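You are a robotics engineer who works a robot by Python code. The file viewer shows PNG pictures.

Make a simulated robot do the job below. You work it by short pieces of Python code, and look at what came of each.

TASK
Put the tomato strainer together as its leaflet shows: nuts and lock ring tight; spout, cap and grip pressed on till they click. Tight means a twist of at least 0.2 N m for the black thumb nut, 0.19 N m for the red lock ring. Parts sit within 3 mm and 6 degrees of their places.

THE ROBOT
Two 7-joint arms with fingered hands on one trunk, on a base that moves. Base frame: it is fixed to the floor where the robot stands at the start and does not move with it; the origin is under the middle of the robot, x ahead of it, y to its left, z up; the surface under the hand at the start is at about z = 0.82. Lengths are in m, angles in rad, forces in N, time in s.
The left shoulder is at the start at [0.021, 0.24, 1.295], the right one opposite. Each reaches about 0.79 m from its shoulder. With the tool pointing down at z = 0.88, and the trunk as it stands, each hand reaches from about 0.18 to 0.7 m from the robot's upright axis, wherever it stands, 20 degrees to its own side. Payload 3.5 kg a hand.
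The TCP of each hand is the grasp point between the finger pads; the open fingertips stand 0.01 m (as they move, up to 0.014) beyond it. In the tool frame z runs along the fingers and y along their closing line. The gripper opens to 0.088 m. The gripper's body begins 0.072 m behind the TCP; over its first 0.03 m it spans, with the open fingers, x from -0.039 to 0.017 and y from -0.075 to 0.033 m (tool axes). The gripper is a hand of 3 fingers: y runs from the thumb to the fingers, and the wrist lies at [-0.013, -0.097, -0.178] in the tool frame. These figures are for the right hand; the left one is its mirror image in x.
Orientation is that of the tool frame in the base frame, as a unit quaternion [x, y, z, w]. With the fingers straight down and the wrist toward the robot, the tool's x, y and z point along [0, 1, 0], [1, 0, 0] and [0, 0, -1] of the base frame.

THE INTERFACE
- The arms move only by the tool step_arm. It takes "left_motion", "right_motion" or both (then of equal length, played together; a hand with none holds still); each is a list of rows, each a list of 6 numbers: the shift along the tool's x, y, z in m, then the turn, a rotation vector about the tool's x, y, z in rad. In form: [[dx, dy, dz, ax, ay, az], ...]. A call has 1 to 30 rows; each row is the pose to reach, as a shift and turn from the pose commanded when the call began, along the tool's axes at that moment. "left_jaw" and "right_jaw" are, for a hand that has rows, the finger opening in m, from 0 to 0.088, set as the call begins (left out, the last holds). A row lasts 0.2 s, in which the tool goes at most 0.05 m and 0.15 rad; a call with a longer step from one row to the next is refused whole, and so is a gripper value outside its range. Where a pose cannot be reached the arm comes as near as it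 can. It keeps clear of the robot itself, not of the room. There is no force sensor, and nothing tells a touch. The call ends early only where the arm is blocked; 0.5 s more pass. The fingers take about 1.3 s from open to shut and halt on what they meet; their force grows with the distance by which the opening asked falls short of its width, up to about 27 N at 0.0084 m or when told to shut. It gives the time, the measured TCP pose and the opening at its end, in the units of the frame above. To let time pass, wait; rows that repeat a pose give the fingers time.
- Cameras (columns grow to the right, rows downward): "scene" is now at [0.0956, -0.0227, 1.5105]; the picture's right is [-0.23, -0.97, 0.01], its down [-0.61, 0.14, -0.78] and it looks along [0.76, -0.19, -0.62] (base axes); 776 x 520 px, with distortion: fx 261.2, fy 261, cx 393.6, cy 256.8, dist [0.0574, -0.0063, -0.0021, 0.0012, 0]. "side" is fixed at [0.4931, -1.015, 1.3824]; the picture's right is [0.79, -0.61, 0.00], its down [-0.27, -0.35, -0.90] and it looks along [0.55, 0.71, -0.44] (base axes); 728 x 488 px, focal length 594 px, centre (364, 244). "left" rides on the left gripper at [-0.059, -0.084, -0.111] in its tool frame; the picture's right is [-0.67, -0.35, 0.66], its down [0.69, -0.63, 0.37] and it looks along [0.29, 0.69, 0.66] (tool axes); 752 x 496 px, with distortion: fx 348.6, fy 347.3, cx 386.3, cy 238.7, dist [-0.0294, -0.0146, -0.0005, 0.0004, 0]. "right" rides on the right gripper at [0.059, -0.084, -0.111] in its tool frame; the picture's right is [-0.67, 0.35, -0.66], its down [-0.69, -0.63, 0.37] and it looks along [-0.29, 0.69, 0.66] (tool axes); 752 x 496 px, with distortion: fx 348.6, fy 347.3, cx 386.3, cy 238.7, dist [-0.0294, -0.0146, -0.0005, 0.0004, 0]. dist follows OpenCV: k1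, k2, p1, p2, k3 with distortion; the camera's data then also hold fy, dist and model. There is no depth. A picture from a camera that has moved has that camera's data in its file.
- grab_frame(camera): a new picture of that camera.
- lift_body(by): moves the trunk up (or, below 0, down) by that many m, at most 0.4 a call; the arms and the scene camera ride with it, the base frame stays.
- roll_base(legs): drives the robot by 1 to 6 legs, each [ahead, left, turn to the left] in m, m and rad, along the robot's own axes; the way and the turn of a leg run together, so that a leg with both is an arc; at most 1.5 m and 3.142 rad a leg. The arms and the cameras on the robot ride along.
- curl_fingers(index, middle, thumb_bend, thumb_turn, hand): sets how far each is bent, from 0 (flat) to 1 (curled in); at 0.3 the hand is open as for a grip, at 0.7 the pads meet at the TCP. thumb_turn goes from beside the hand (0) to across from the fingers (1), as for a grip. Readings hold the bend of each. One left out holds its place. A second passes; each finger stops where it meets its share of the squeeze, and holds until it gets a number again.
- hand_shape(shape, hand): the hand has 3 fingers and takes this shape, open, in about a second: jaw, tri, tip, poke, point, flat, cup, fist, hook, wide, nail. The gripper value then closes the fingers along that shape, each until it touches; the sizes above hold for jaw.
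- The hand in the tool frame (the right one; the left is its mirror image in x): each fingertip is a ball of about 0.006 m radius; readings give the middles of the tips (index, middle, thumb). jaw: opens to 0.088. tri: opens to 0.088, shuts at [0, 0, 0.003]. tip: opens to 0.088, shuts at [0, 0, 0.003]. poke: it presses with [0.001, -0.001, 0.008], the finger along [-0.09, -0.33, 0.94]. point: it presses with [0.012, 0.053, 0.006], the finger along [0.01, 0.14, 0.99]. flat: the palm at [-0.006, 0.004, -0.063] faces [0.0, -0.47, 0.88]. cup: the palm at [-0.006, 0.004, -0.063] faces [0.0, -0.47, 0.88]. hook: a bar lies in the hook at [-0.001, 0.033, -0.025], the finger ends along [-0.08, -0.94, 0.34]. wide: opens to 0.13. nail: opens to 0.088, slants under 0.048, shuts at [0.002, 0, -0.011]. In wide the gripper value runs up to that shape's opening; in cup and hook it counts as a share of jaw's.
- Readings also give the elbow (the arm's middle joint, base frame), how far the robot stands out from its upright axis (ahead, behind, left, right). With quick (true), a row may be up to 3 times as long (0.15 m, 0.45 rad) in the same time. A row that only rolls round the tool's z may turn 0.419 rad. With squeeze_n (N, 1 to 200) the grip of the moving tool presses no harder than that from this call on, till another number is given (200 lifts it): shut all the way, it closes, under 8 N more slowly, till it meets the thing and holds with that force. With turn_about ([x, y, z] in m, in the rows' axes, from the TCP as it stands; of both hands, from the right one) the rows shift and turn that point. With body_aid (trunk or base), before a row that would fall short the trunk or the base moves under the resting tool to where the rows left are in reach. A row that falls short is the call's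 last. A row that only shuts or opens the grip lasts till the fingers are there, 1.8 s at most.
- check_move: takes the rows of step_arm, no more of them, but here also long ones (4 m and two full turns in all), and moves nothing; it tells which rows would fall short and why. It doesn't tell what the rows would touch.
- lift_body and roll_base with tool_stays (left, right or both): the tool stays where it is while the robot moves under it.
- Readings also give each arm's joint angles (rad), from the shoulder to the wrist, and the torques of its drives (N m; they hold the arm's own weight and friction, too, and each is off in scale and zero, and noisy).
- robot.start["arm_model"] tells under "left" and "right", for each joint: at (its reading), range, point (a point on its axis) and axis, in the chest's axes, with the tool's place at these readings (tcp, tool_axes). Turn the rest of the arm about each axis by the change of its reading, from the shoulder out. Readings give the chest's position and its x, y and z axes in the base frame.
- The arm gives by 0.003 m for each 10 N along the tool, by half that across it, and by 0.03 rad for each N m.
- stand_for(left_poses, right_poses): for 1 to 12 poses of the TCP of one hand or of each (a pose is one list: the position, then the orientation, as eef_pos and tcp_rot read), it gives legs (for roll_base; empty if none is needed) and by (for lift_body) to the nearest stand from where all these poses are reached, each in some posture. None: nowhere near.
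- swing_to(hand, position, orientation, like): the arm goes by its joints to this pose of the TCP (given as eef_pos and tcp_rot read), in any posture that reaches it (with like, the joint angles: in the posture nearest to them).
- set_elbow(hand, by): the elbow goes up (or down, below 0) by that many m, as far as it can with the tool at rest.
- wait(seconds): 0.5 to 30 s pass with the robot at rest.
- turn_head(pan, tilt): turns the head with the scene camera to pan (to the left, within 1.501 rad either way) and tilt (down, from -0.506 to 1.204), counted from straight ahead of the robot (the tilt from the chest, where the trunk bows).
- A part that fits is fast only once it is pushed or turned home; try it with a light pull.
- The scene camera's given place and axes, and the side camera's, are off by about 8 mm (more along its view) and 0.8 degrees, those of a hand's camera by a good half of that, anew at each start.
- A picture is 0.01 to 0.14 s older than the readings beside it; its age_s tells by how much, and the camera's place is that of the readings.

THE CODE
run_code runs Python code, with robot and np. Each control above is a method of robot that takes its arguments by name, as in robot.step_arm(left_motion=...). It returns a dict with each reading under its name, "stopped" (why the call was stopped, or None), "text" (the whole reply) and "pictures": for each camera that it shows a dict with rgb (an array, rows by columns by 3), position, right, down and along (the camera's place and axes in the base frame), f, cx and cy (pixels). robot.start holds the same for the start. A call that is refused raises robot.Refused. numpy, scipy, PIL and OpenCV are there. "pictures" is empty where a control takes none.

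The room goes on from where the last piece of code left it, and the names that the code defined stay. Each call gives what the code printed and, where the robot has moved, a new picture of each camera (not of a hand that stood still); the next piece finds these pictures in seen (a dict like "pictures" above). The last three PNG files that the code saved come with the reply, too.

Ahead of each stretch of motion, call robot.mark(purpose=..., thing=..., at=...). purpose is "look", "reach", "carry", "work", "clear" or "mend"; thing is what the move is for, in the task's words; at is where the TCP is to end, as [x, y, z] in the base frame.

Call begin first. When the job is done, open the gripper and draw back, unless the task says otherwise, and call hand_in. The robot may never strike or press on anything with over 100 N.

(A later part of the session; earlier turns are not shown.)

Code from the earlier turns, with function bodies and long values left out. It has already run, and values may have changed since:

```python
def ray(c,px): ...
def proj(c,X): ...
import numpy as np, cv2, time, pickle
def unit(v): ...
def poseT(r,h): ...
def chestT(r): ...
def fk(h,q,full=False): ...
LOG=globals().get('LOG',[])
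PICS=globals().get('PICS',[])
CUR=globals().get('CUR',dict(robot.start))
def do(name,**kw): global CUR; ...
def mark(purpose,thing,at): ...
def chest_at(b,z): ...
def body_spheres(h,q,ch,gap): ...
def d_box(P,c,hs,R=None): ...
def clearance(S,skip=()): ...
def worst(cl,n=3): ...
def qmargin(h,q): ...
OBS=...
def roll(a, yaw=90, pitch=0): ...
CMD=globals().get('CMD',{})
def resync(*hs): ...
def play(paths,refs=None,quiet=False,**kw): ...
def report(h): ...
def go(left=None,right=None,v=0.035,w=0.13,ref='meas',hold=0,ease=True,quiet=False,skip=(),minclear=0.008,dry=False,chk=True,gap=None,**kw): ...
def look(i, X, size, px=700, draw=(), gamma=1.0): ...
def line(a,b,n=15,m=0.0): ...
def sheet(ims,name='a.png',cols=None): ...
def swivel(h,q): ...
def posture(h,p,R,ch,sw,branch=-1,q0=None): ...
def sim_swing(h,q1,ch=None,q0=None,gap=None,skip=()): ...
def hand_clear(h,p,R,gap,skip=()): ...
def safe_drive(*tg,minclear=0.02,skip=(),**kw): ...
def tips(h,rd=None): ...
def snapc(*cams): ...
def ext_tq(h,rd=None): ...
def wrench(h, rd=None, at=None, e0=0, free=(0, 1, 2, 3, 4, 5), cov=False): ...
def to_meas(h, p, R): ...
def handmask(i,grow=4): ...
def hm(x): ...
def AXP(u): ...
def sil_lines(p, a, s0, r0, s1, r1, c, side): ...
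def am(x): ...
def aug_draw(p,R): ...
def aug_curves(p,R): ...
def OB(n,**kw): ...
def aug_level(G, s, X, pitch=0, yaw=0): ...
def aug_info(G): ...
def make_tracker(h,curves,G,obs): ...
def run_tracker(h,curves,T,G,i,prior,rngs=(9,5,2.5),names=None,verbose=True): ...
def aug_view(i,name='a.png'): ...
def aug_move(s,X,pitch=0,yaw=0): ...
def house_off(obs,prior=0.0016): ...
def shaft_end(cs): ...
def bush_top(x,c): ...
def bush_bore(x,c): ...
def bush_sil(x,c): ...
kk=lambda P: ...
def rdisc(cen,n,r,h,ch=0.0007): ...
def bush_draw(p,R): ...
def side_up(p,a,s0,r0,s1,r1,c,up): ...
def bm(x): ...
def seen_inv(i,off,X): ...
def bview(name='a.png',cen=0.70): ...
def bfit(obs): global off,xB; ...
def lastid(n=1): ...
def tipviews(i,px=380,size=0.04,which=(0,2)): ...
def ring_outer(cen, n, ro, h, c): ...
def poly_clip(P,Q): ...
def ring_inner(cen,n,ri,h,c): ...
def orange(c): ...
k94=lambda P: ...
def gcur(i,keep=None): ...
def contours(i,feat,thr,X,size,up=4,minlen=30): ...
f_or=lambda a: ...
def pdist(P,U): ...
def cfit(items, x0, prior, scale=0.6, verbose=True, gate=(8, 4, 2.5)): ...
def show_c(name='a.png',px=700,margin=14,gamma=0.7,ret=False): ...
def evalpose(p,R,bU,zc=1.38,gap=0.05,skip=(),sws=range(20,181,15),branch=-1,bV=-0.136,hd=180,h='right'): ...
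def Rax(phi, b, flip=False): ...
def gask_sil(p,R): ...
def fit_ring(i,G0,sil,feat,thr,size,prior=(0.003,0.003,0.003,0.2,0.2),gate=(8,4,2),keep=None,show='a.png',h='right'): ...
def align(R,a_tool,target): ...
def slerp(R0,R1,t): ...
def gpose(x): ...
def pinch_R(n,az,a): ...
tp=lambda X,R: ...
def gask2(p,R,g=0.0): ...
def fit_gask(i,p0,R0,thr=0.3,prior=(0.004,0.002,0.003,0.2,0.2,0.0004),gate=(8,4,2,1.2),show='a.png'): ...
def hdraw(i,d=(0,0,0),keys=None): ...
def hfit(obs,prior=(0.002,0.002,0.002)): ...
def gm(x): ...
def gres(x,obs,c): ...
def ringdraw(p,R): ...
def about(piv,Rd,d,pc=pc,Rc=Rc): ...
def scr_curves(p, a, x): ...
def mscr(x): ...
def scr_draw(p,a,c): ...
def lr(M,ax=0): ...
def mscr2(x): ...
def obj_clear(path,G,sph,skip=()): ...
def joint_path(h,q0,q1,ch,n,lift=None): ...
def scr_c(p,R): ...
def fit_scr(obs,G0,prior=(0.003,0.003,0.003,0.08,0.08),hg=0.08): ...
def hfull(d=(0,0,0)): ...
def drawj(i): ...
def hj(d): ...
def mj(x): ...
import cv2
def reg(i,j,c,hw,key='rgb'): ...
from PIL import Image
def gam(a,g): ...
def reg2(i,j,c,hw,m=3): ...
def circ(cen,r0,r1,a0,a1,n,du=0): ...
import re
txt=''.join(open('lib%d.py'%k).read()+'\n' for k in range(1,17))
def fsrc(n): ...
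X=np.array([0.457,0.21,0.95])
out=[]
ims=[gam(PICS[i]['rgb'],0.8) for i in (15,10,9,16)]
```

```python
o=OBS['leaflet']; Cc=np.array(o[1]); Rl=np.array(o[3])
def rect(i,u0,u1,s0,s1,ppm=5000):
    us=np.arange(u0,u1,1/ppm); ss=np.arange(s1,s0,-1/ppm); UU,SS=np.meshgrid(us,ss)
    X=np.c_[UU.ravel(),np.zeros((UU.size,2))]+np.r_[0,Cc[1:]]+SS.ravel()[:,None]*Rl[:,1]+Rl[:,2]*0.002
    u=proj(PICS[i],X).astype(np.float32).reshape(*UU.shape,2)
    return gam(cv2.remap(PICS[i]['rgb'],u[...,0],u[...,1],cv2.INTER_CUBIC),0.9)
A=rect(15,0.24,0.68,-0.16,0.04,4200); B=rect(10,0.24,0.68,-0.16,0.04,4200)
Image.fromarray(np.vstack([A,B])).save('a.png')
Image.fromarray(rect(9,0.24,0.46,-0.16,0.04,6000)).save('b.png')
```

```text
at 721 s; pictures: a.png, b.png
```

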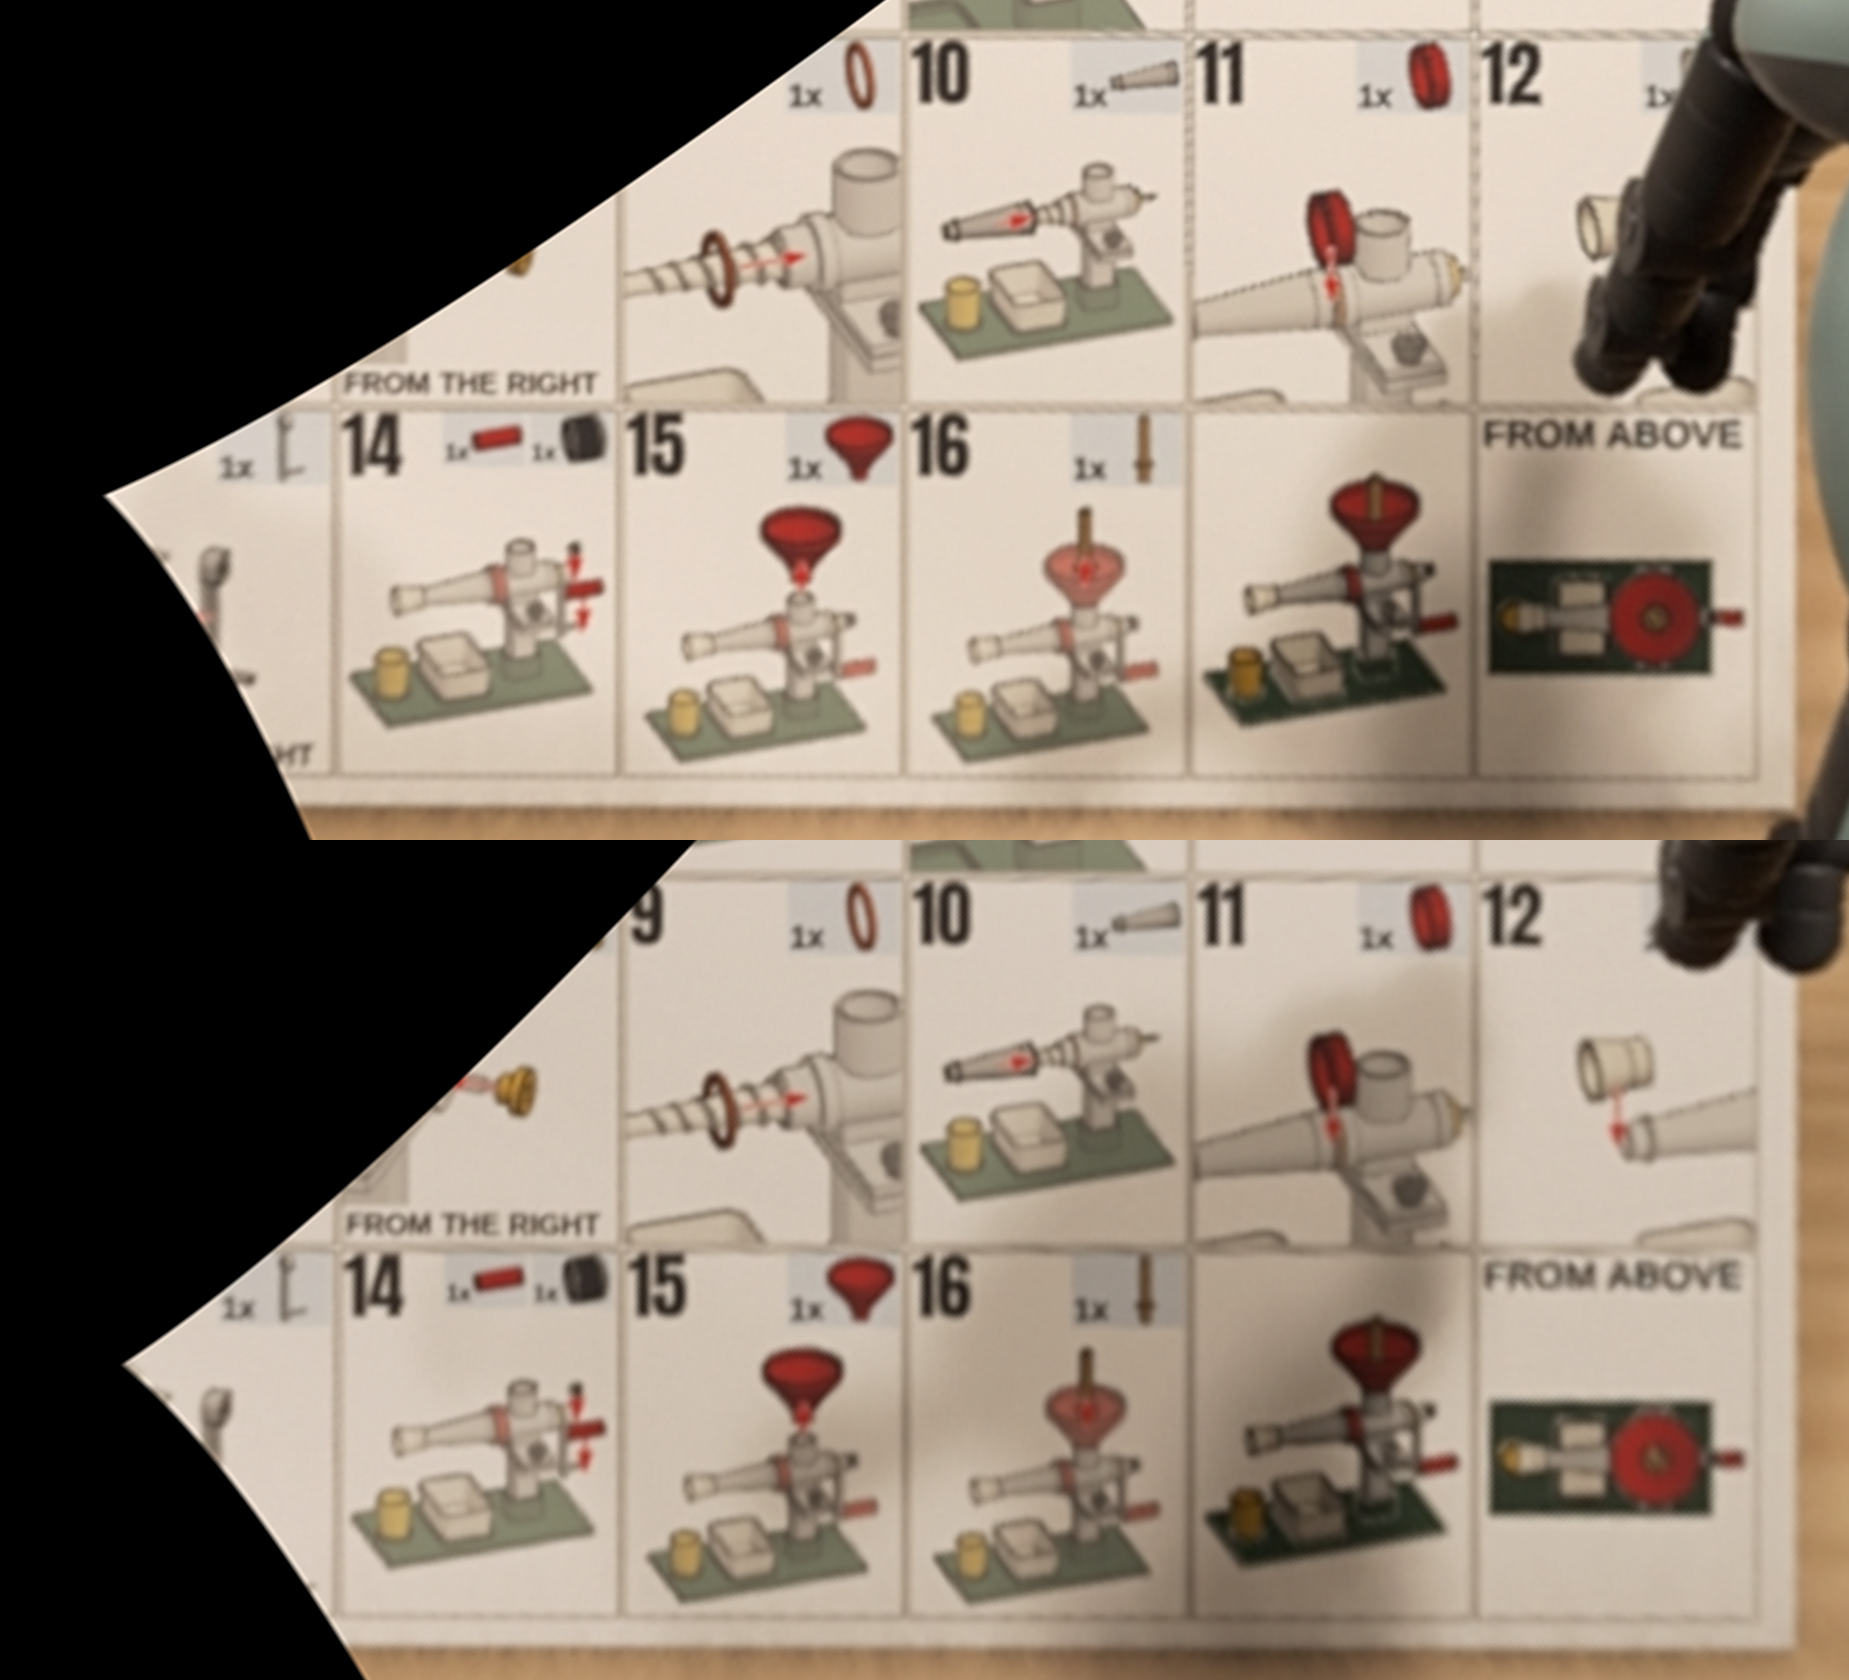

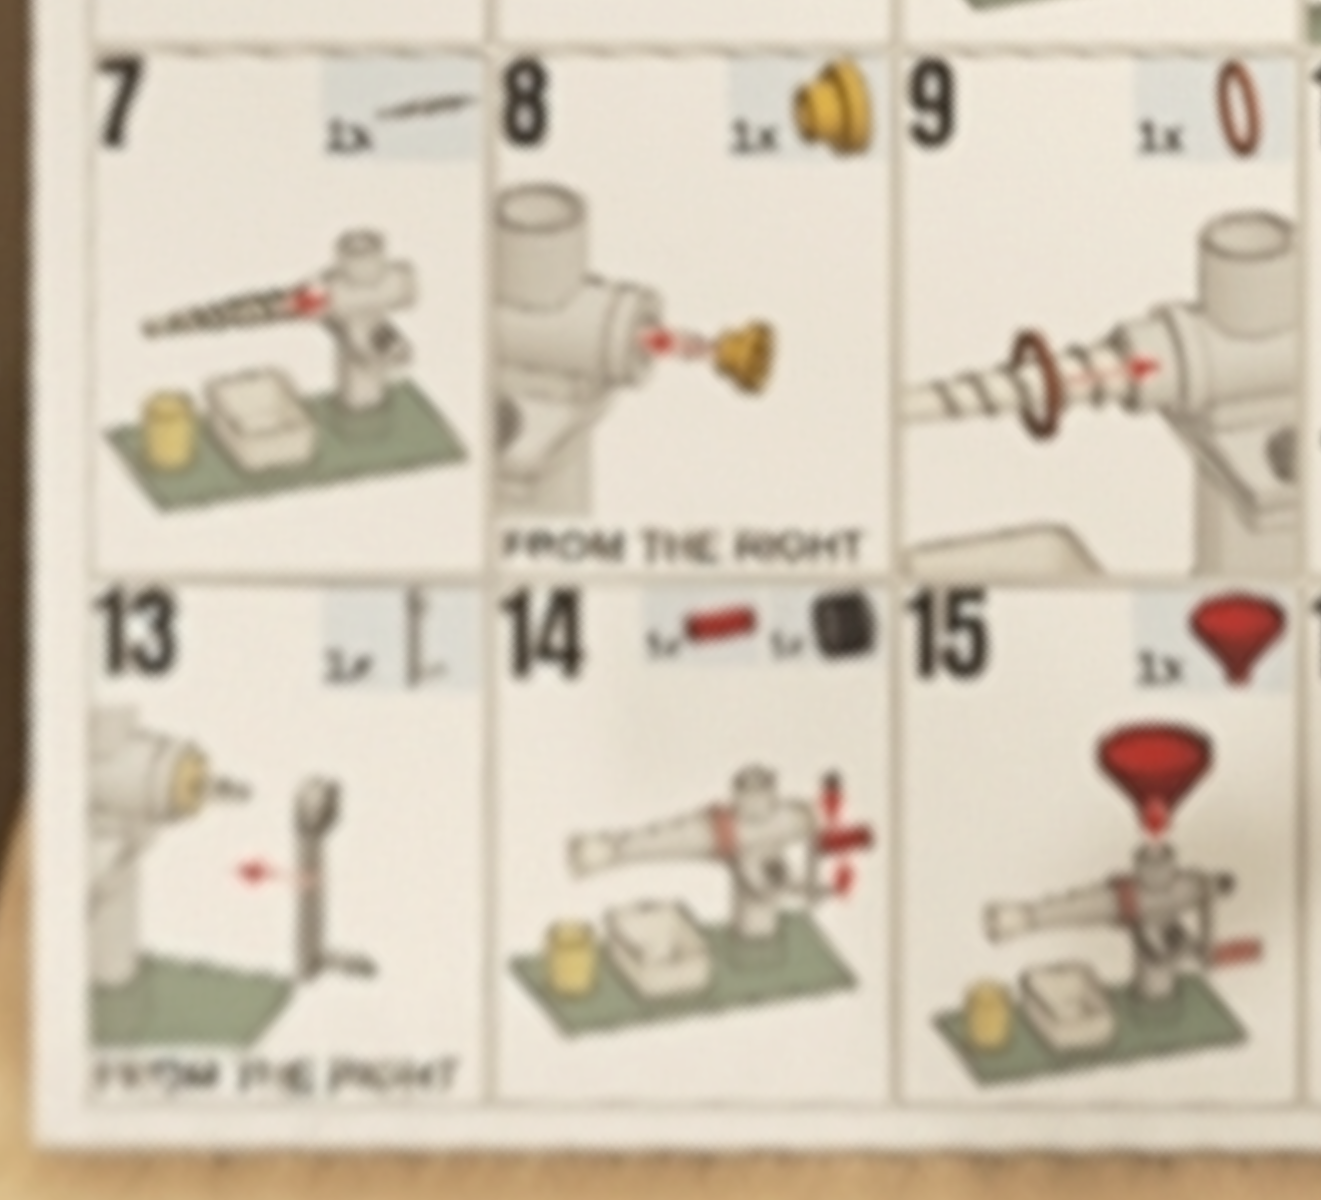

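```python
for k in ('augerT','augerM'): OBS.pop(k,None)
OBS['scrA']=('c',AXP(0.5565),AXP(0.573),0.0236); OBS['scrB']=('c',AXP(0.525),AXP(0.5565),0.0222); OBS['scrC']=('c',AXP(0.49),AXP(0.525),0.019)
OBS['scrD']=('c',AXP(0.4437),AXP(0.49),0.0162)
for a in (30,35,40,45,50,60):
    Rr=Rax(0,90-a); print(a,worst(hand_clear('right',AXP(0.572),Rr,0.064,skip=('scrA','gasket','hCollar','hTube')),4),'| open',worst(hand_clear('right',AXP(0.572),Rr,0.08,skip=('scrA','gasket','hCollar','hTube')),3))
seenG={}
for nm,kw,r in LOG:
    if r.get('right_shape')=='jaw' and 'right_finger_gap' in r:
        g=round(r['right_finger_gap'],2)
        seenG[g]=r
for g in sorted(seenG):
    r=seenG[g]; t,T=poseT(r,'right'); print(r['right_finger_gap'],((np.array(tips('right',r))-t)@T).round(4).tolist())
print([k for k in CUR if 'right' in k])
```

```text
30 scrC/finger 7 scrB/thumb 8 scrD/finger 10 hNeck/finger 25 | open scrC/finger 7 scrD/finger 10 scrB/finger 12
35 scrB/thumb 8 scrC/finger 12 scrD/finger 17 hNeck/finger 25 | open scrC/finger 13 scrB/finger 14 scrD/finger 17
40 scrB/thumb 9 scrC/finger 17 scrD/finger 24 hNeck/finger 25 | open scrB/thumb 15 scrC/finger 17 scrD/finger 24
45 scrB/thumb 9 scrC/finger 20 hNeck/finger 24 postP/finger 29 | open scrB/thumb 15 scrC/finger 22 nutF/finger 27
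50 scrB/thumb 10 scrC/finger 23 hNeck/finger 24 postP/finger 29 | open scrB/thumb 16 scrC/finger 25 nutF/finger 26
60 scrB/thumb 11 hNeck/finger 24 nutF/finger 28 scrC/finger 29 | open scrB/thumb 17 nutF/finger 25 nutN/thumb 29
0.0022 [[0.0056, 0.0011, 0.0013], [-0.0057, 0.0102, 0.0053], [0.0101, 0.0058, -0.0042]]
0.0109 [[0.0045, 0.0075, 0.0021], [-0.0098, 0.0122, 0.0033], [0.0083, 0.0023, -0.003]]
0.0167 [[0.007, 0.0101, 0.0024], [-0.0101, 0.0135, 0.0031], [-0.0019, -0.0173, 0.0024]]
0.0266 [[0.0063, 0.0173, 0.0032], [-0.0095, 0.0195, 0.0032], [0.001, -0.0197, 0.0036]]
0.0363 [[0.0049, 0.024, 0.0034], [-0.0093, 0.0237, 0.0037], [0.0004, -0.0252, 0.0014]]
0.0456 [[0.0053, 0.0281, 0.0038], [-0.0088, 0.0285, 0.0029], [-0.0002, -0.0298, 0.0026]]
0.0602 [[0.0048, 0.036, 0.0029], [-0.0098, 0.0361, 0.003], [0.001, -0.036, 0.0027]]
0.069 [[0.0051, 0.0403, 0.0027], [-0.0086, 0.0407, 0.0035], [-0.0002, -0.0422, 0.0017]]
0.0827 [[0.0048, 0.0488, 0.0038], [-0.0087, 0.0431, 0.004], [0.0009, -0.0482, 0.0019]]
0.0875 [[0.0051, 0.0493, 0.0019], [-0.0093, 0.0493, 0.0038], [0.0003, -0.0502, 0.0005]]
['right_eef_pos', 'right_tcp_rot', 'right_finger_gap', 'right_shape', 'right_bend', 'right_fingertips', 'right_joint angles', 'right_joint torques', 'right_elbow', "right joints allow a turn about the tool's z of"]
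at 721 s; pictures: none, as the robot has not moved
```

```python
qn=np.array(CUR['right_joint angles']); print(qn.round(2))
pr=np.array([1.2503,0.2524,0.843])
import time; t0=time.time()
for yaw in (-90,-60,-30,0,30,60,90,120):
    for bU in (1.0,1.15,1.3,1.43):
        b=evalpose(pr,roll(-40,yaw),bU,gap=0.08,skip=('ring','tray','table'),sws=range(30,151,30))
        hc=worst(hand_clear('right',pr,roll(-40,yaw),0.08,skip=('ring','tray','table')),1)
        if b[3] is not None: print(yaw,bU,'score %.2f'%b[0],b[1],b[2],b[3].round(2),hc)
print(time.time()-t0)
```

```text
[ 0.78  1.76 -1.85  1.91  1.34 -1.23  2.44]
-90 1.0 score 0.36 60 j2 [-0.58 -0.05  1.07  1.34  1.01 -2.49 -1.75] cap/palm 78
-90 1.15 score 0.67 150 j5 [-0.41  1.12 -0.87  1.43  2.19 -1.29 -1.4 ] cap/palm 78
-90 1.3 score 0.75 90 j5 [-0.24  0.79 -0.36  1.24  2.11 -1.99 -0.95] cap/palm 78
-90 1.43 score 0.33 90 str [ 0.25  0.76 -0.74  0.78  2.35 -1.97 -1.03] cap/palm 78
-60 1.0 score 0.30 90 j1 [-0.85 -0.02  0.51  1.56  0.8  -2.17 -1.93] cap/wrist 82
-60 1.15 score 0.82 150 cap [-0.21  1.12 -1.12  1.61  1.82 -1.38 -1.25] cap/wrist 82
-60 1.3 score 0.77 90 j6 [-0.12  0.83 -0.64  1.37  1.97 -2.09 -1.  ] cap/wrist 82
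-60 1.43 score 0.44 90 str [ 0.35  0.73 -0.93  0.89  2.19 -2.09 -1.12] cap/wrist 82
-30 1.0 score 0.13 120 j1 [-1.02 -0.04  0.22  1.66  0.3  -1.82 -2.22] grip/finger 87
-30 1.15 score 0.78 150 j4 [-0.16  1.02 -1.25  1.73  1.49 -1.68 -1.09] grip/finger 87
-30 1.3 score 0.98 120 j4 [ 0.36  0.96 -1.54  1.53  1.88 -1.68 -1.16] grip/finger 87
-30 1.43 score 0.66 120 j5 [ 0.65  0.76 -1.67  1.12  2.2  -1.77 -1.35] grip/finger 87
0 1.0 score 0.02 -48 j3 [ 0.24  0.55 -2.55  1.64  1.07 -1.23 -0.48] grip/finger 79
0 1.15 score 0.34 150 j1 [-0.82  0.36 -0.38  1.76  0.5  -2.2  -1.78] grip/finger 79
0 1.3 score 0.71 120 j3 [ 0.5   0.85 -1.85  1.67  1.63 -1.76 -1.09] grip/finger 79
0 1.43 score 0.71 120 j3 [ 0.71  0.73 -1.85  1.35  1.89 -1.78 -1.35] grip/finger 79
30 1.0 score 0.02 -39 j3 [ 0.03  0.43 -2.55  1.49  1.11 -1.78 -0.47] grip/finger 64
30 1.15 score 0.08 150 j1 [-1.07 -0.32  0.14  1.73 -0.88 -1.04 -2.91] grip/finger 64
30 1.3 score 0.62 90 j6 [ 0.22  0.83 -1.69  1.77  1.3  -2.24 -1.1 ] grip/finger 64
30 1.43 score 0.59 90 j6 [ 0.35  0.77 -1.48  1.57  1.39 -2.27 -1.38] grip/finger 64
60 1.0 score 0.02 -45 j3 [-0.2   0.41 -2.55  1.23  1.02 -2.2  -0.56] grip/finger 61
60 1.15 score 0.09 -159 j1 [-1.06  0.44 -0.54  1.64 -0.73 -1.41 -2.34] grip/finger 61
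60 1.3 score 0.02 -39 j3 [ 0.62  0.5  -2.55  1.77  1.26 -2.03 -0.87] grip/finger 61
60 1.43 score 0.77 60 j6 [-0.21  0.7  -0.93  1.7   0.35 -2.1  -2.22] grip/finger 61
90 1.0 score 0.02 -54 j3 [-0.41  0.42 -2.55  0.89  0.71 -2.35 -0.79] grip/palm 49
90 1.15 score 0.02 -57 j3 [ 0.04  0.58 -2.55  1.48  0.91 -2.58 -0.77] grip/palm 49
90 1.3 score 0.02 -69 j3 [ 0.44  0.64 -2.55  1.73  0.87 -2.36 -1.04] grip/palm 49
90 1.43 score 0.58 150 grip [ 0.15  0.98 -1.65  1.76  0.21 -1.88 -2.08] grip/palm 49
120 1.0 score -0.03 -120 str [-0.74  0.51 -1.7   0.42 -0.73 -1.98 -1.31] grip/wrist 23
120 1.15 score 0.17 30 j2 [-0.2  -0.23  2.22  1.32  1.79 -2.11 -0.45] grip/wrist 23
120 1.3 score 0.16 150 j1 [-0.99  0.53 -0.23  1.61 -1.92 -0.45 -2.55] grip/wrist 23
120 1.43 score 0.39 90 j1 [-0.76  0.32 -0.02  1.67 -0.66 -0.16  2.14] grip/wrist 23
10.699285984039307
at 721 s; pictures: none, as the robot has not moved
```

```python
def rngmap(b,bU,phis=range(-110,71,15),sws=range(60,171,15),u=0.574):
    row=''
    for phi in phis:
        Rr=Rax(phi,b); r=evalpose(AXP(u),Rr,bU,gap=0.08,skip=('scrA','gasket','hCollar','hTube'),sws=sws)
        hc=min(v[0] for v in hand_clear('right',AXP(u),Rr,0.08,skip=('scrA','gasket','hCollar','hTube')).values())
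        row+=' %4.2f/%3s/%-4s%3.0f|'%(r[0],r[1],str(r[2])[:4],hc*1e3) if r[3] is not None else '        -        |'
    print(b,bU,row)
print('        ',''.join('%12d      '%p for p in range(-110,71,15)))
for b in (50,):
    for bU in (0.56,0.64,0.72,0.8): rngmap(b,bU)
print(Rax(-60,50)[:,2],Rax(0,50)[:,2])
```

```text
-110               -95               -80               -65               -50               -35               -20                -5                10                25                40                55                70      
50 0.56         -        | 0.19/120/str   1| 0.57/105/j6    1| 0.67/135/j5    1| 0.84/150/j5    2| 0.79/150/j4    8| 0.66/150/j4   15| 0.56/150/j7   15| 0.20/120/j7   15| 0.03/150/leaf  6| 0.00/153/leaf  8| 0.02/168/leaf  7| 0.02/-177/j6    7|
50 0.64         -        |        -        | 0.40/120/str   1| 0.71/105/j6    1| 0.81/120/scrC  2| 0.88/150/scrD  8| 0.81/120/j4   15| 0.56/150/leaf 15| 0.20/165/j3   15| 0.02/135/leaf  6| -0.02/144/leaf  8| -0.04/159/leaf  7| -0.08/174/leaf  7|
50 0.72         -        |        -        | -0.15/147/str   1| 0.45/120/str   1| 0.73/120/j5    2| 0.85/135/scrC  8| 0.85/135/scrC 15| 0.54/135/leaf 15| 0.24/135/leaf 15| 0.00/120/leaf  6| -0.06/138/leaf  8| -0.11/153/leaf  7| -0.25/174/leaf  7|
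50 0.8         -        |        -        |        -        |        -        | 0.36/135/str   2| 0.62/135/str   8| 0.77/135/str  15| 0.52/135/leaf 15| 0.22/135/leaf 15| -0.02/129/leaf  6| -0.11/132/leaf  8| -0.25/150/leaf  7|        -        |
[ 0.766  -0.5567 -0.3214] [ 0.766   0.     -0.6428]
at 721 s; pictures: none, as the robot has not moved
```

```python
sk=('scrA','gasket','hCollar','hTube')
for bU in (0.6,0.64):
  for phi in (-75,-60,-30,0,15):
    for X in (AXP(0.57),AXP(0.42),AXP(0.42)+[0,0,0.14]):
        ch=chest_at(np.array([bU,-0.136,180]),1.38); q,e=posture('right',X,Rax(phi,50),ch,125); m=qmargin('right',q)
        print(bU,phi,X[[0,2]].round(2),q.round(2),'e %.3f'%e,'m j%d %.2f'%(m.argmin()+1,m.min()),worst(clearance(body_spheres('right',q,ch,0.08),sk),2))
for yaw in (-120,-105,-90,-75,-60,-45):
    for bU in (1.2,1.3):
        ch=chest_at(np.array([bU,-0.136,180]),1.38); q,e=posture('right',pr,roll(-40,yaw),ch,125); m=qmargin('right',q)
        print(yaw,bU,q.round(2),'e %.3f'%e,'m j%d %.2f'%(m.argmin()+1,m.min()),worst(clearance(body_spheres('right',q,ch,0.08),('ring','tray','table')),2))
```

```text
0.6 -75 [0.57 0.99] [-0.17  1.37 -0.61  1.06  2.36 -1.96  0.87] e 0.000 m j5 0.50 postP/finger 5 postS/finger 11
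0.6 -75 [0.42 0.99] [ 0.65  0.93 -2.33  0.07 -2.68 -2.2   0.65] e 0.004 m j4 0.04 scrD/finger 25 cup/finger 40
0.6 -75 [0.42 1.13] [ 1.23  0.73  2.28  0.98 -1.56 -2.09  0.07] e 0.000 m j3 0.28 scrD/finger 75 wall/wrist 83
0.6 -60 [0.57 0.99] [-0.35  1.44 -0.46  1.33  2.12 -1.8   1.11] e 0.000 m j5 0.74 postP/finger 5 scrB/thumb 15
0.6 -60 [0.42 0.99] [ 0.49  1.28 -1.2   0.85  2.36 -1.93  1.1 ] e 0.000 m j5 0.50 scrD/finger 27 cup/finger 42
0.6 -60 [0.42 1.13] [ 0.63  1.64 -1.23  1.24  2.61 -2.17  1.33] e 0.000 m j5 0.25 scrD/finger 80 scrC/finger 100
0.6 -30 [0.57 0.99] [-0.5   1.49 -0.35  1.69  1.7  -1.8   1.77] e 0.000 m j1 0.65 postP/finger 14 scrB/thumb 15
0.6 -30 [0.42 0.99] [ 0.5   1.41 -1.25  1.32  1.96 -1.84  1.74] e 0.000 m j5 0.90 scrD/finger 27 cup/finger 58
0.6 -30 [0.42 1.13] [ 0.77  1.74 -1.36  1.62  2.23 -2.08  1.84] e 0.000 m j5 0.63 scrD/finger 98 scrC/finger 115
0.6 0 [0.57 0.99] [-0.33  1.44 -0.61  1.85  1.55 -2.21  2.56] e 0.000 m j7 0.44 scrB/thumb 15 scrC/finger 17
0.6 0 [0.42 0.99] [ 0.57  1.34 -1.39  1.49  1.8  -2.15  2.46] e 0.000 m j7 0.54 scrD/finger 27 leaflet/wrist 50
0.6 0 [0.42 1.13] [ 0.89  1.67 -1.52  1.82  2.12 -2.4   2.58] e 0.000 m j7 0.42 leaflet/cam 107 scrD/finger 122
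0.6 15 [0.57 0.99] [-0.51  0.61  0.12  1.82  0.86 -2.84  2.36] e 0.000 m j6 0.02 leaflet/fore 10 scrB/thumb 15
0.6 15 [0.42 0.99] [ 0.59  1.25 -1.46  1.47  1.86 -2.41  2.85] e 0.000 m j7 0.15 leaflet/wrist 16 scrD/finger 27
0.6 15 [0.42 1.13] [ 1.1   1.58 -1.84  1.84  2.19 -2.58  2.98] e 0.000 m j7 0.02 leaflet/cam 90 scrD/thumb 113
0.64 -75 [0.57 0.99] [ 0.04  1.35 -0.81  0.96  2.43 -1.99  0.88] e 0.000 m j5 0.44 postP/finger 5 postS/finger 11
0.64 -75 [0.42 0.99] [ 0.73  0.86  2.11  0.05 -0.82 -2.3   0.72] e 0.027 m j4 0.02 scrD/finger 7 scrC/finger 51
0.64 -75 [0.42 1.13] [ 1.23  0.81  2.42  0.75 -1.6  -2.2   0.31] e 0.000 m j3 0.14 scrD/finger 75 wall/wrist 83
0.64 -60 [0.57 0.99] [-0.1   1.45 -0.69  1.25  2.19 -1.82  1.13] e 0.000 m j5 0.67 postP/finger 5 scrB/thumb 15
0.64 -60 [0.42 0.99] [ 0.63  1.12 -1.28  0.56  2.4  -2.03  1.04] e 0.000 m j5 0.46 scrD/finger 27 cup/finger 42
0.64 -60 [0.42 1.13] [ 0.83  1.52 -1.4   1.07  2.66 -2.24  1.34] e 0.000 m j5 0.21 scrD/finger 80 scrC/finger 100
0.64 -30 [0.57 0.99] [-0.21  1.52 -0.62  1.62  1.78 -1.81  1.79] e 0.000 m j4 0.89 postP/finger 14 scrB/thumb 15
0.64 -30 [0.42 0.99] [ 0.65  1.31 -1.37  1.16  2.01 -1.86  1.69] e 0.000 m j5 0.85 scrD/finger 27 cup/finger 58
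0.64 -30 [0.42 1.13] [ 0.99  1.63 -1.55  1.47  2.27 -2.11  1.83] e 0.000 m j5 0.59 scrD/finger 98 scrC/finger 115
0.64 0 [0.57 0.99] [-0.04  1.46 -0.87  1.78  1.64 -2.19  2.56] e 0.000 m j7 0.44 scrB/thumb 15 scrC/finger 17
0.64 0 [0.42 0.99] [ 0.7   1.25 -1.49  1.33  1.84 -2.14  2.39] e 0.000 m j7 0.61 scrD/finger 27 leaflet/wrist 50
0.64 0 [0.42 1.13] [ 1.04  1.57 -1.64  1.68  2.15 -2.41  2.54] e 0.000 m j6 0.45 leaflet/cam 107 scrD/finger 122
0.64 15 [0.57 0.99] [ 0.21  1.42 -1.23  1.77  1.74 -2.4   2.98] e 0.001 m j7 0.02 scrB/thumb 15 leaflet/wrist 16
0.64 15 [0.42 0.99] [ 0.7   1.17 -1.53  1.31  1.87 -2.38  2.76] e 0.000 m j7 0.24 leaflet/wrist 16 scrD/finger 27
0.64 15 [0.42 1.13] [ 1.08  1.49 -1.75  1.7   2.26 -2.67  2.98] e 0.000 m j7 0.02 leaflet/cam 90 scrD/thumb 113
-120 1.2 [-0.6   0.9  -0.33  1.26  2.35 -1.52 -1.21] e 0.000 m j5 0.51 pin/wrist 58 hopperA/wrist 76
-120 1.3 [-0.25  1.04 -0.7   1.19  2.57 -1.4  -1.19] e 0.000 m j5 0.29 pin/wrist 58 hopperA/wrist 76
-105 1.2 [-0.51  0.96 -0.46  1.32  2.24 -1.55 -1.21] e 0.000 m j5 0.62 pin/wrist 76 spout/wrist 79
-105 1.3 [-0.12  1.06 -0.86  1.21  2.49 -1.45 -1.21] e 0.000 m j5 0.37 pin/wrist 76 spout/wrist 79
-90 1.2 [-0.42  0.99 -0.59  1.39  2.12 -1.58 -1.21] e 0.000 m j1 0.73 cap/palm 78 spout/wrist 96
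-90 1.3 [ 0.01  1.07 -1.02  1.25  2.39 -1.5  -1.22] e 0.000 m j5 0.47 cap/palm 78 spout/wrist 96
-75 1.2 [-0.33  1.02 -0.74  1.47  2.   -1.61 -1.19] e 0.000 m j1 0.82 cap/wrist 75 pin/thumb 103
-75 1.3 [ 0.13  1.06 -1.18  1.31  2.28 -1.52 -1.23] e 0.000 m j5 0.58 cap/wrist 75 pin/thumb 103
-60 1.2 [-0.24  1.03 -0.89  1.55  1.87 -1.66 -1.16] e 0.000 m j1 0.91 cap/wrist 82 grip/finger 106
-60 1.3 [ 0.24  1.04 -1.33  1.38  2.16 -1.55 -1.22] e 0.000 m j5 0.70 cap/wrist 82 grip/finger 106
-45 1.2 [-0.15  1.02 -1.05  1.63  1.74 -1.71 -1.12] e 0.000 m j4 0.88 grip/finger 95 cap/wrist 97
-45 1.3 [ 0.34  1.01 -1.49  1.46  2.03 -1.57 -1.21] e 0.000 m j5 0.83 grip/finger 95 cap/wrist 97
at 721 s; pictures: none, as the robot has not moved
```

```python
p,R=CMD['right']
pup=np.array([0.47,0.43,1.12]); 
mark('clear','screen',pup)
p1=p+np.array([-0.002,0,0])
play({'right':[(p1,R)]},quiet=True)
play({'right':[(p1,R)]*3},quiet=True,right_jaw=0.06)
snapc('right'); print(CUR['right_finger_gap'])
go(right=[(p1-R[:,2]*0.045,R),(pup,Rax(-20,20))],ref='cmd',skip=('scr',),right_jaw=0.078)
snapc('right','side'); a,b=lastid(2)
sheet([look(a-1,AXP(0.56),0.1,600,gamma=0.6),look(a,AXP(0.52),0.2,600,gamma=0.6),look(b,AXP(0.568)+[0,0,0.01],0.07,600,gamma=0.7)],'a.png',cols=3)
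```

```text
pics [('right', 314)]
0.0614
right n 5 err 0.0000 margin j2 0.45 | q [ 0.99  2.12 -1.7   2.04  1.81 -1.38  2.01] elb [0.639 0.378 1.5  ] | hTube/finger 61 gasket/finger 76 hCollar/finger 79 postP/finger 98
right t 725.0 [0.471  0.4291 1.1202] dp [ 1.  -0.9  0.2] dr [-1.  2. -0.] gap 0.0788 elb [0.646 0.377 1.501] q [ 1.07  2.13 -1.77  2.05  1.8  -1.4   2.02] chz 1.382
pics [('right', 315), ('side', 316)]
at 725 s; pictures: scene, right, side, a.png
```

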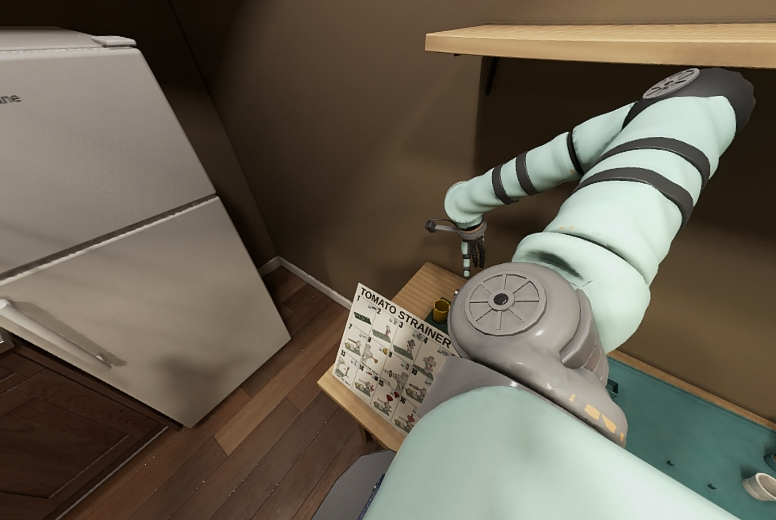

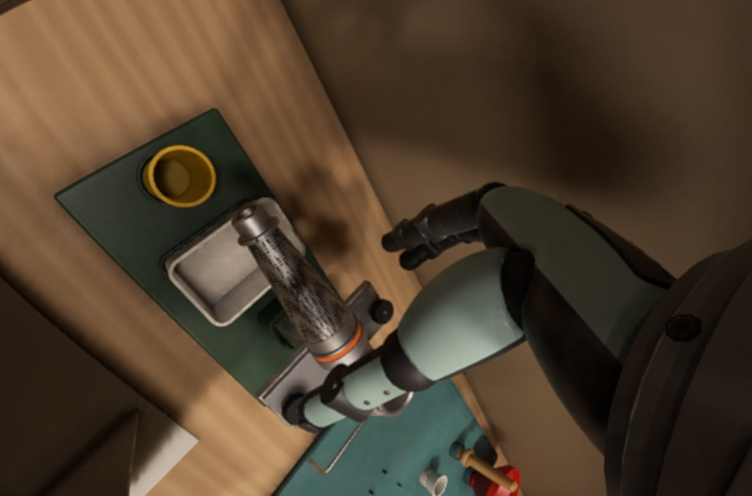

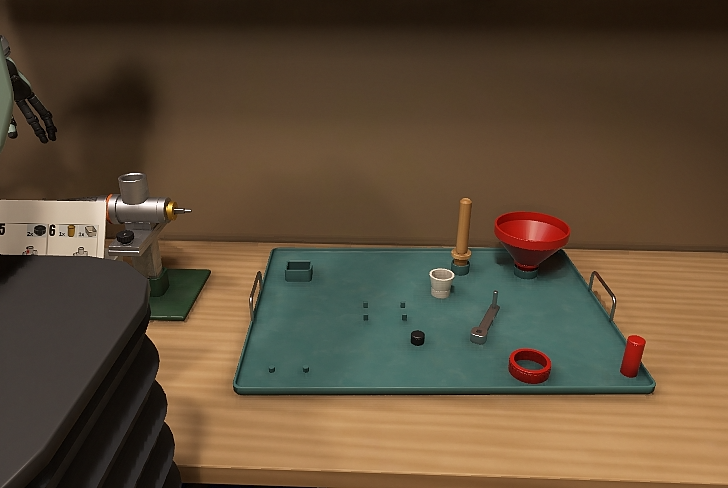

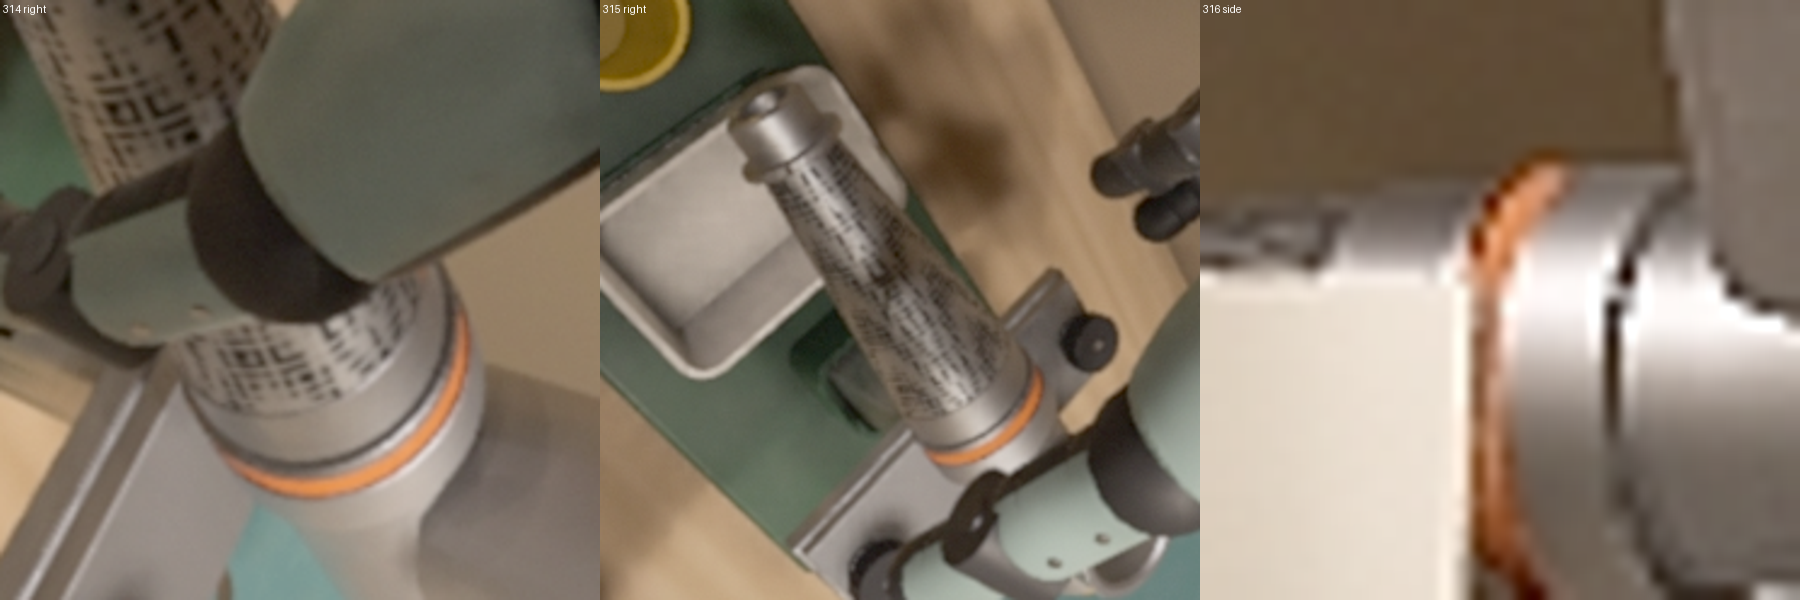

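```python
snapc('scene'); i=lastid(1); c=PICS[i]; print(c['position'])
fsrc('onz'); fsrc('ray')
Image.fromarray(gam(cv2.resize(c['rgb'][0:130,400:776],None,fx=4,fy=4,interpolation=cv2.INTER_CUBIC),0.7)).save('a.png')
for px in ((489,95),(490,58),(460,53),(426,50),(428,33),(474,23),(776,65),(776,35),(776,22)):
    d=ray(c,px); t=(0.671-c['position'][1])/d[1]; print(px,(c['position']+t*d).round(3),d.round(3))
```

```text
pics [('scene', 317)]
[ 0.5822 -0.0639  1.5966]
# none onz
# none ray
(489, 95) [0.335 0.671 1.439] [-0.312  0.929 -0.199]
(490, 58) [0.318 0.671 1.507] [-0.336  0.935 -0.114]
(460, 53) [0.244 0.671 1.511] [-0.416  0.903 -0.105]
(426, 50) [0.151 0.671 1.512] [-0.504  0.858 -0.099]
(428, 33) [0.153 0.671 1.543] [-0.503  0.862 -0.063]
(474, 23) [0.266 0.671 1.562] [-0.395  0.918 -0.043]
(776, 65) [0.744 0.671 1.515] [ 0.214  0.971 -0.108]
(776, 35) [0.721 0.671 1.548] [ 0.185  0.981 -0.065]
(776, 22) [0.711 0.671 1.561] [ 0.173  0.984 -0.048]
at 725 s; pictures: a.png
```

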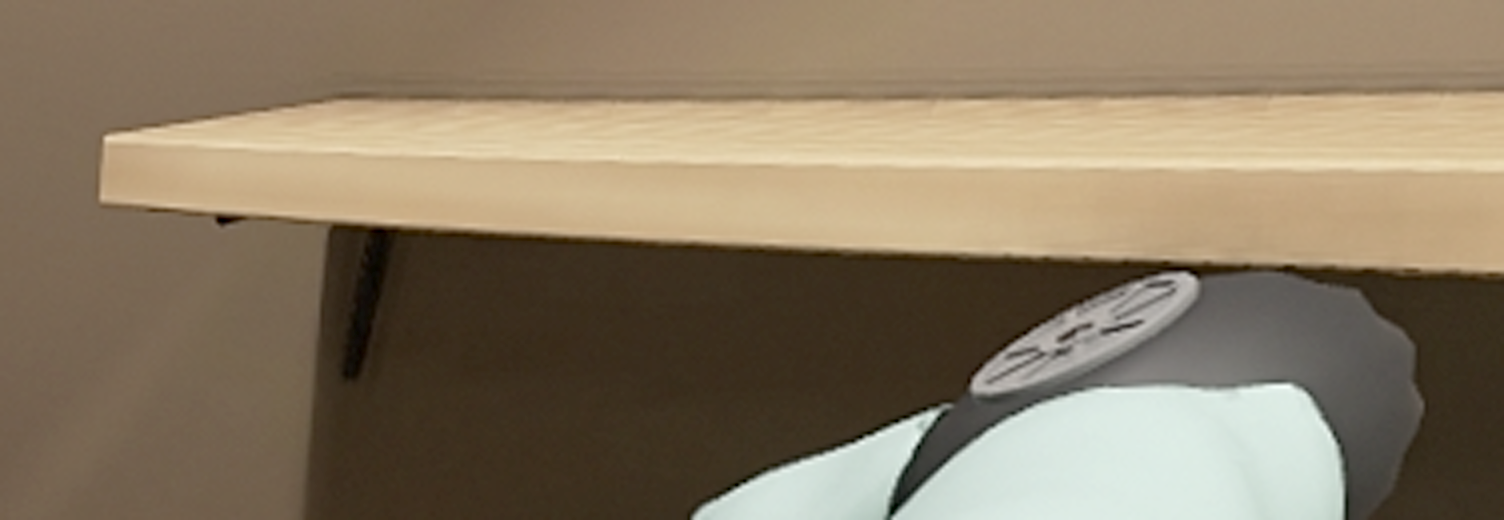

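```python
d=ray(c,(483.8,24.5)); t=(0.671-c['position'][1])/d[1]; B=c['position']+t*d; print('back',B)
for px in ((426.2,34),(424.8,50.5)):
    d=ray(c,px); t=(B[0]-c['position'][0])/d[0]; print(px,c['position']+t*d)
# other scene pictures that show the shelf
L=[]
for i,cc in (PICS.items() if isinstance(PICS,dict) else enumerate(PICS)):
    if cc['cam']=='scene':
        X=np.array([0.9,0.43,1.55]); u=proj(cc,X[None])[0]
        if (X-cc['position'])@cc['along']>0 and 0<u[0]<776 and 0<u[1]<520: L.append(i)
print(L)
print(wrench('right',free=(0,1,2))[:3].round(1), ext_tq('right',CUR).round(2))
```

```text
back [0.2887 0.671  1.5598]
(426.2, 34) [0.2887 0.4328 1.5589]
(424.8, 50.5) [0.2887 0.4322 1.5386]
[0, 256, 264, 272]
[ 0.6 -0.3  2. ] [-0.43  0.09  0.28 -0.31  0.06 -0.19 -0.04]
at 725 s; pictures: none, as the robot has not moved
```

```python
E=[line(np.array([0.289,0.432,1.539]),np.array([1.7,0.432,1.539]),60),line(np.array([0.289,0.432,1.559]),np.array([1.7,0.432,1.559]),60)]
ims=[]
for i in (0,256,264,272):
    a=gam(PICS[i]['rgb'],0.7).copy()
    for e in E:
        for X in e:
            if (X-PICS[i]['position'])@PICS[i]['along']>0.1:
                u=proj(PICS[i],X[None])[0]
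                if np.abs(u).max()<2000: cv2.circle(a,(int(u[0]),int(u[1])),1,(0,255,255),-1)
    ims.append(a); print(i,PICS[i]['position'].round(3))
Image.fromarray(np.vstack([np.hstack(ims[k:k+2]) for k in (0,2)])).save('a.png')
mn=[]
for nm,kw,r in LOG:
    if 'right_elbow' in r:
        c_,C_=chestT(r); e=c_+C_@fk('right',np.array(r['right_joint angles']),True)[2][3]
        mn.append((round(float(d_box(e[None],np.array([1.0,0.5515,1.549]),np.array([0.711,0.1195,0.0105]))[0]),3),round(r.get('time',0) or 0),e.round(3).tolist()))
print(sorted(mn)[:8])
```

```text
0 [0.09  0.046 1.516]
256 [ 1.102 -0.06   1.595]
264 [ 1.388 -0.06   1.594]
272 [ 1.382 -0.059  1.596]
[(0.067, 0, [0.645, 0.378, 1.499]), (0.068, 0, [0.65, 0.393, 1.483]), (0.068, 0, [0.65, 0.393, 1.483]), (0.068, 0, [1.245, 0.394, 1.483]), (0.092, 0, [1.195, 0.396, 1.454]), (0.095, 0, [0.543, 0.39, 1.454]), (0.115, 0, [0.564, 0.397, 1.429]), (0.116, 0, [0.563, 0.397, 1.428])]
at 725 s; pictures: a.png
```

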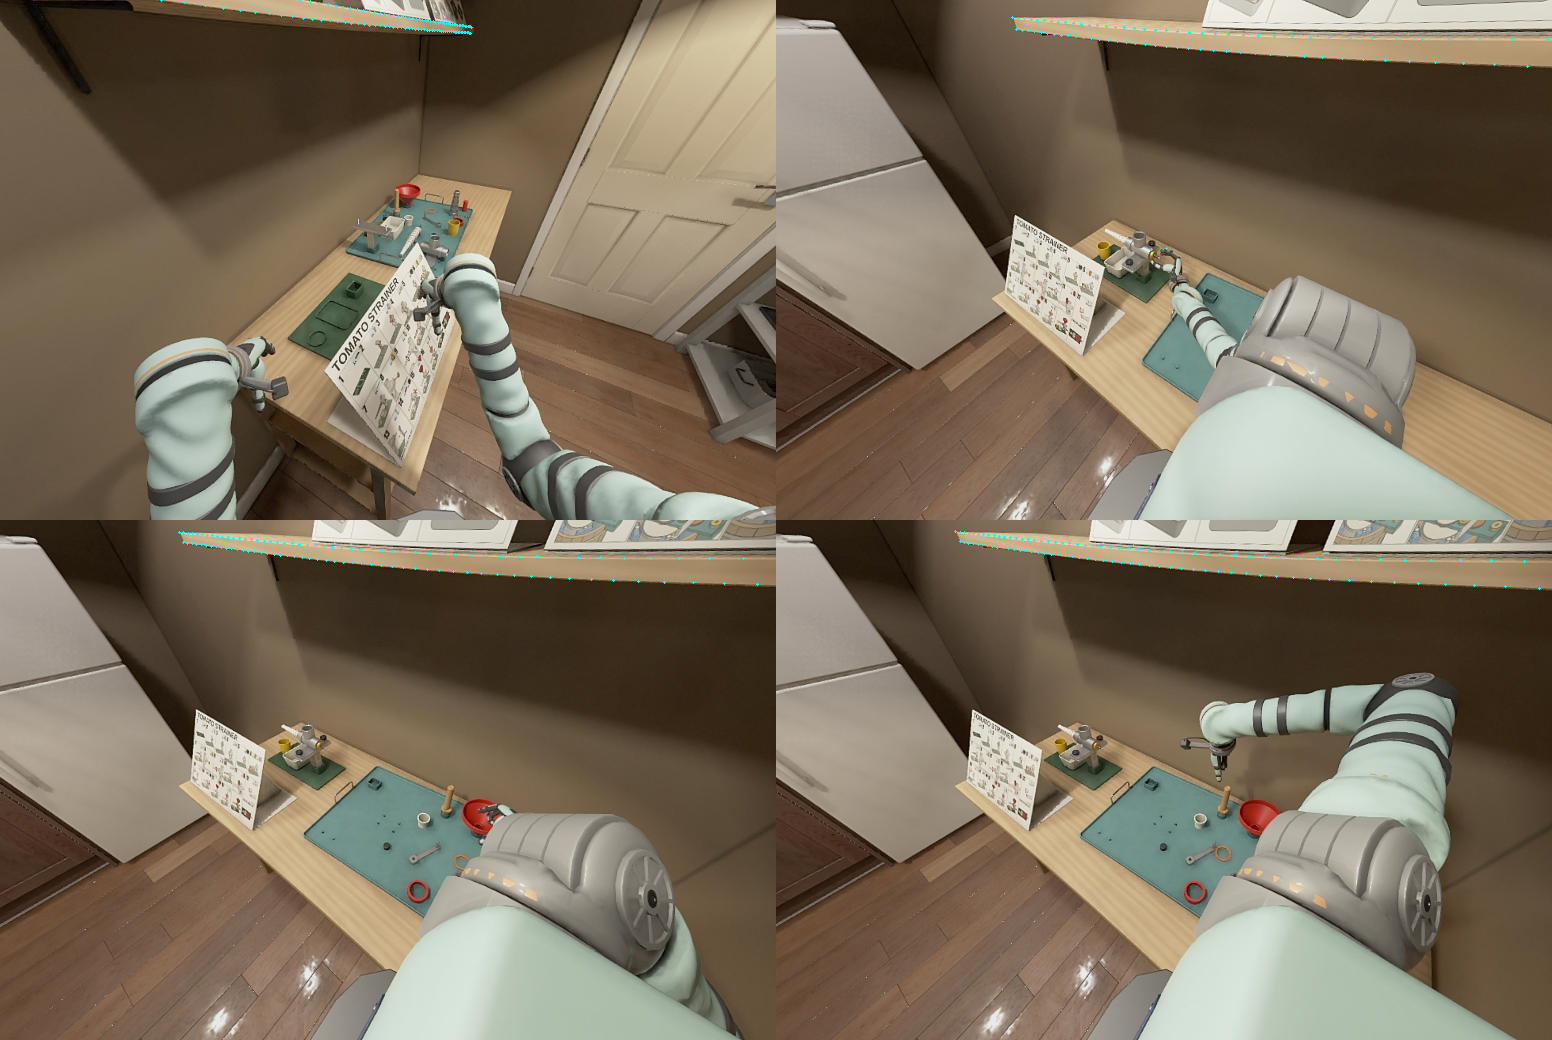

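```python
OBS['shelf']=('b',np.array([1.0,0.5515,1.649]),np.array([0.711,0.1195,0.1105]),None)
OBS['bracketL']=('b',np.array([0.335,0.59,1.49]),np.array([0.015,0.085,0.055]),None)
q=np.array(CUR['right_joint angles']); print(swivel('right',q))
Rp=roll(-40,-40); pr=np.array([1.2503,0.2524,0.843])
mark('reach','red lock ring',pr)
r=do('set_elbow',hand='right',by=-0.055); resync('right'); report('right'); print(swivel('right',np.array(CUR['right_joint angles'])))
safe_drive([1.29,-0.136,180],minclear=0.015)
ppre=pr-Rp[:,2]*0.03+np.array([0,0,0.075])
q1,e=posture('right',ppre,Rp,chestT(CUR),120); print(q1.round(2),e,qmargin('right',q1).min())
print(sim_swing('right',q1))
```

```text
132
right t 726.4 [0.4714 0.4289 1.1204] dp [0. 0. 0.] dr [0. 0. 0.] gap 0.0788 elb [0.679 0.382 1.45 ] q [ 1.87  2.25 -2.4   2.02  1.75 -1.69  2.07] chz 1.383
117
drive left wallR/upper 499 fridge/finger 523 table/thumb 632
drive right shelf/upper 43 hNeck/finger 57 gasket/finger 91
base margin 0.007
base [  1.2756  -0.1354 179.8601]
[ 0.39  1.25 -1.45  1.96  2.01 -1.68 -0.94] 1.745151872761528e-16 0.54975777565039
swing right shelf/upper 15 ring/finger 83 tray/finger 99 table/finger 106 mid [1.1473 0.4076 1.0927]
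0.014998545838684249
at 730 s; pictures: scene, right, left, side
```

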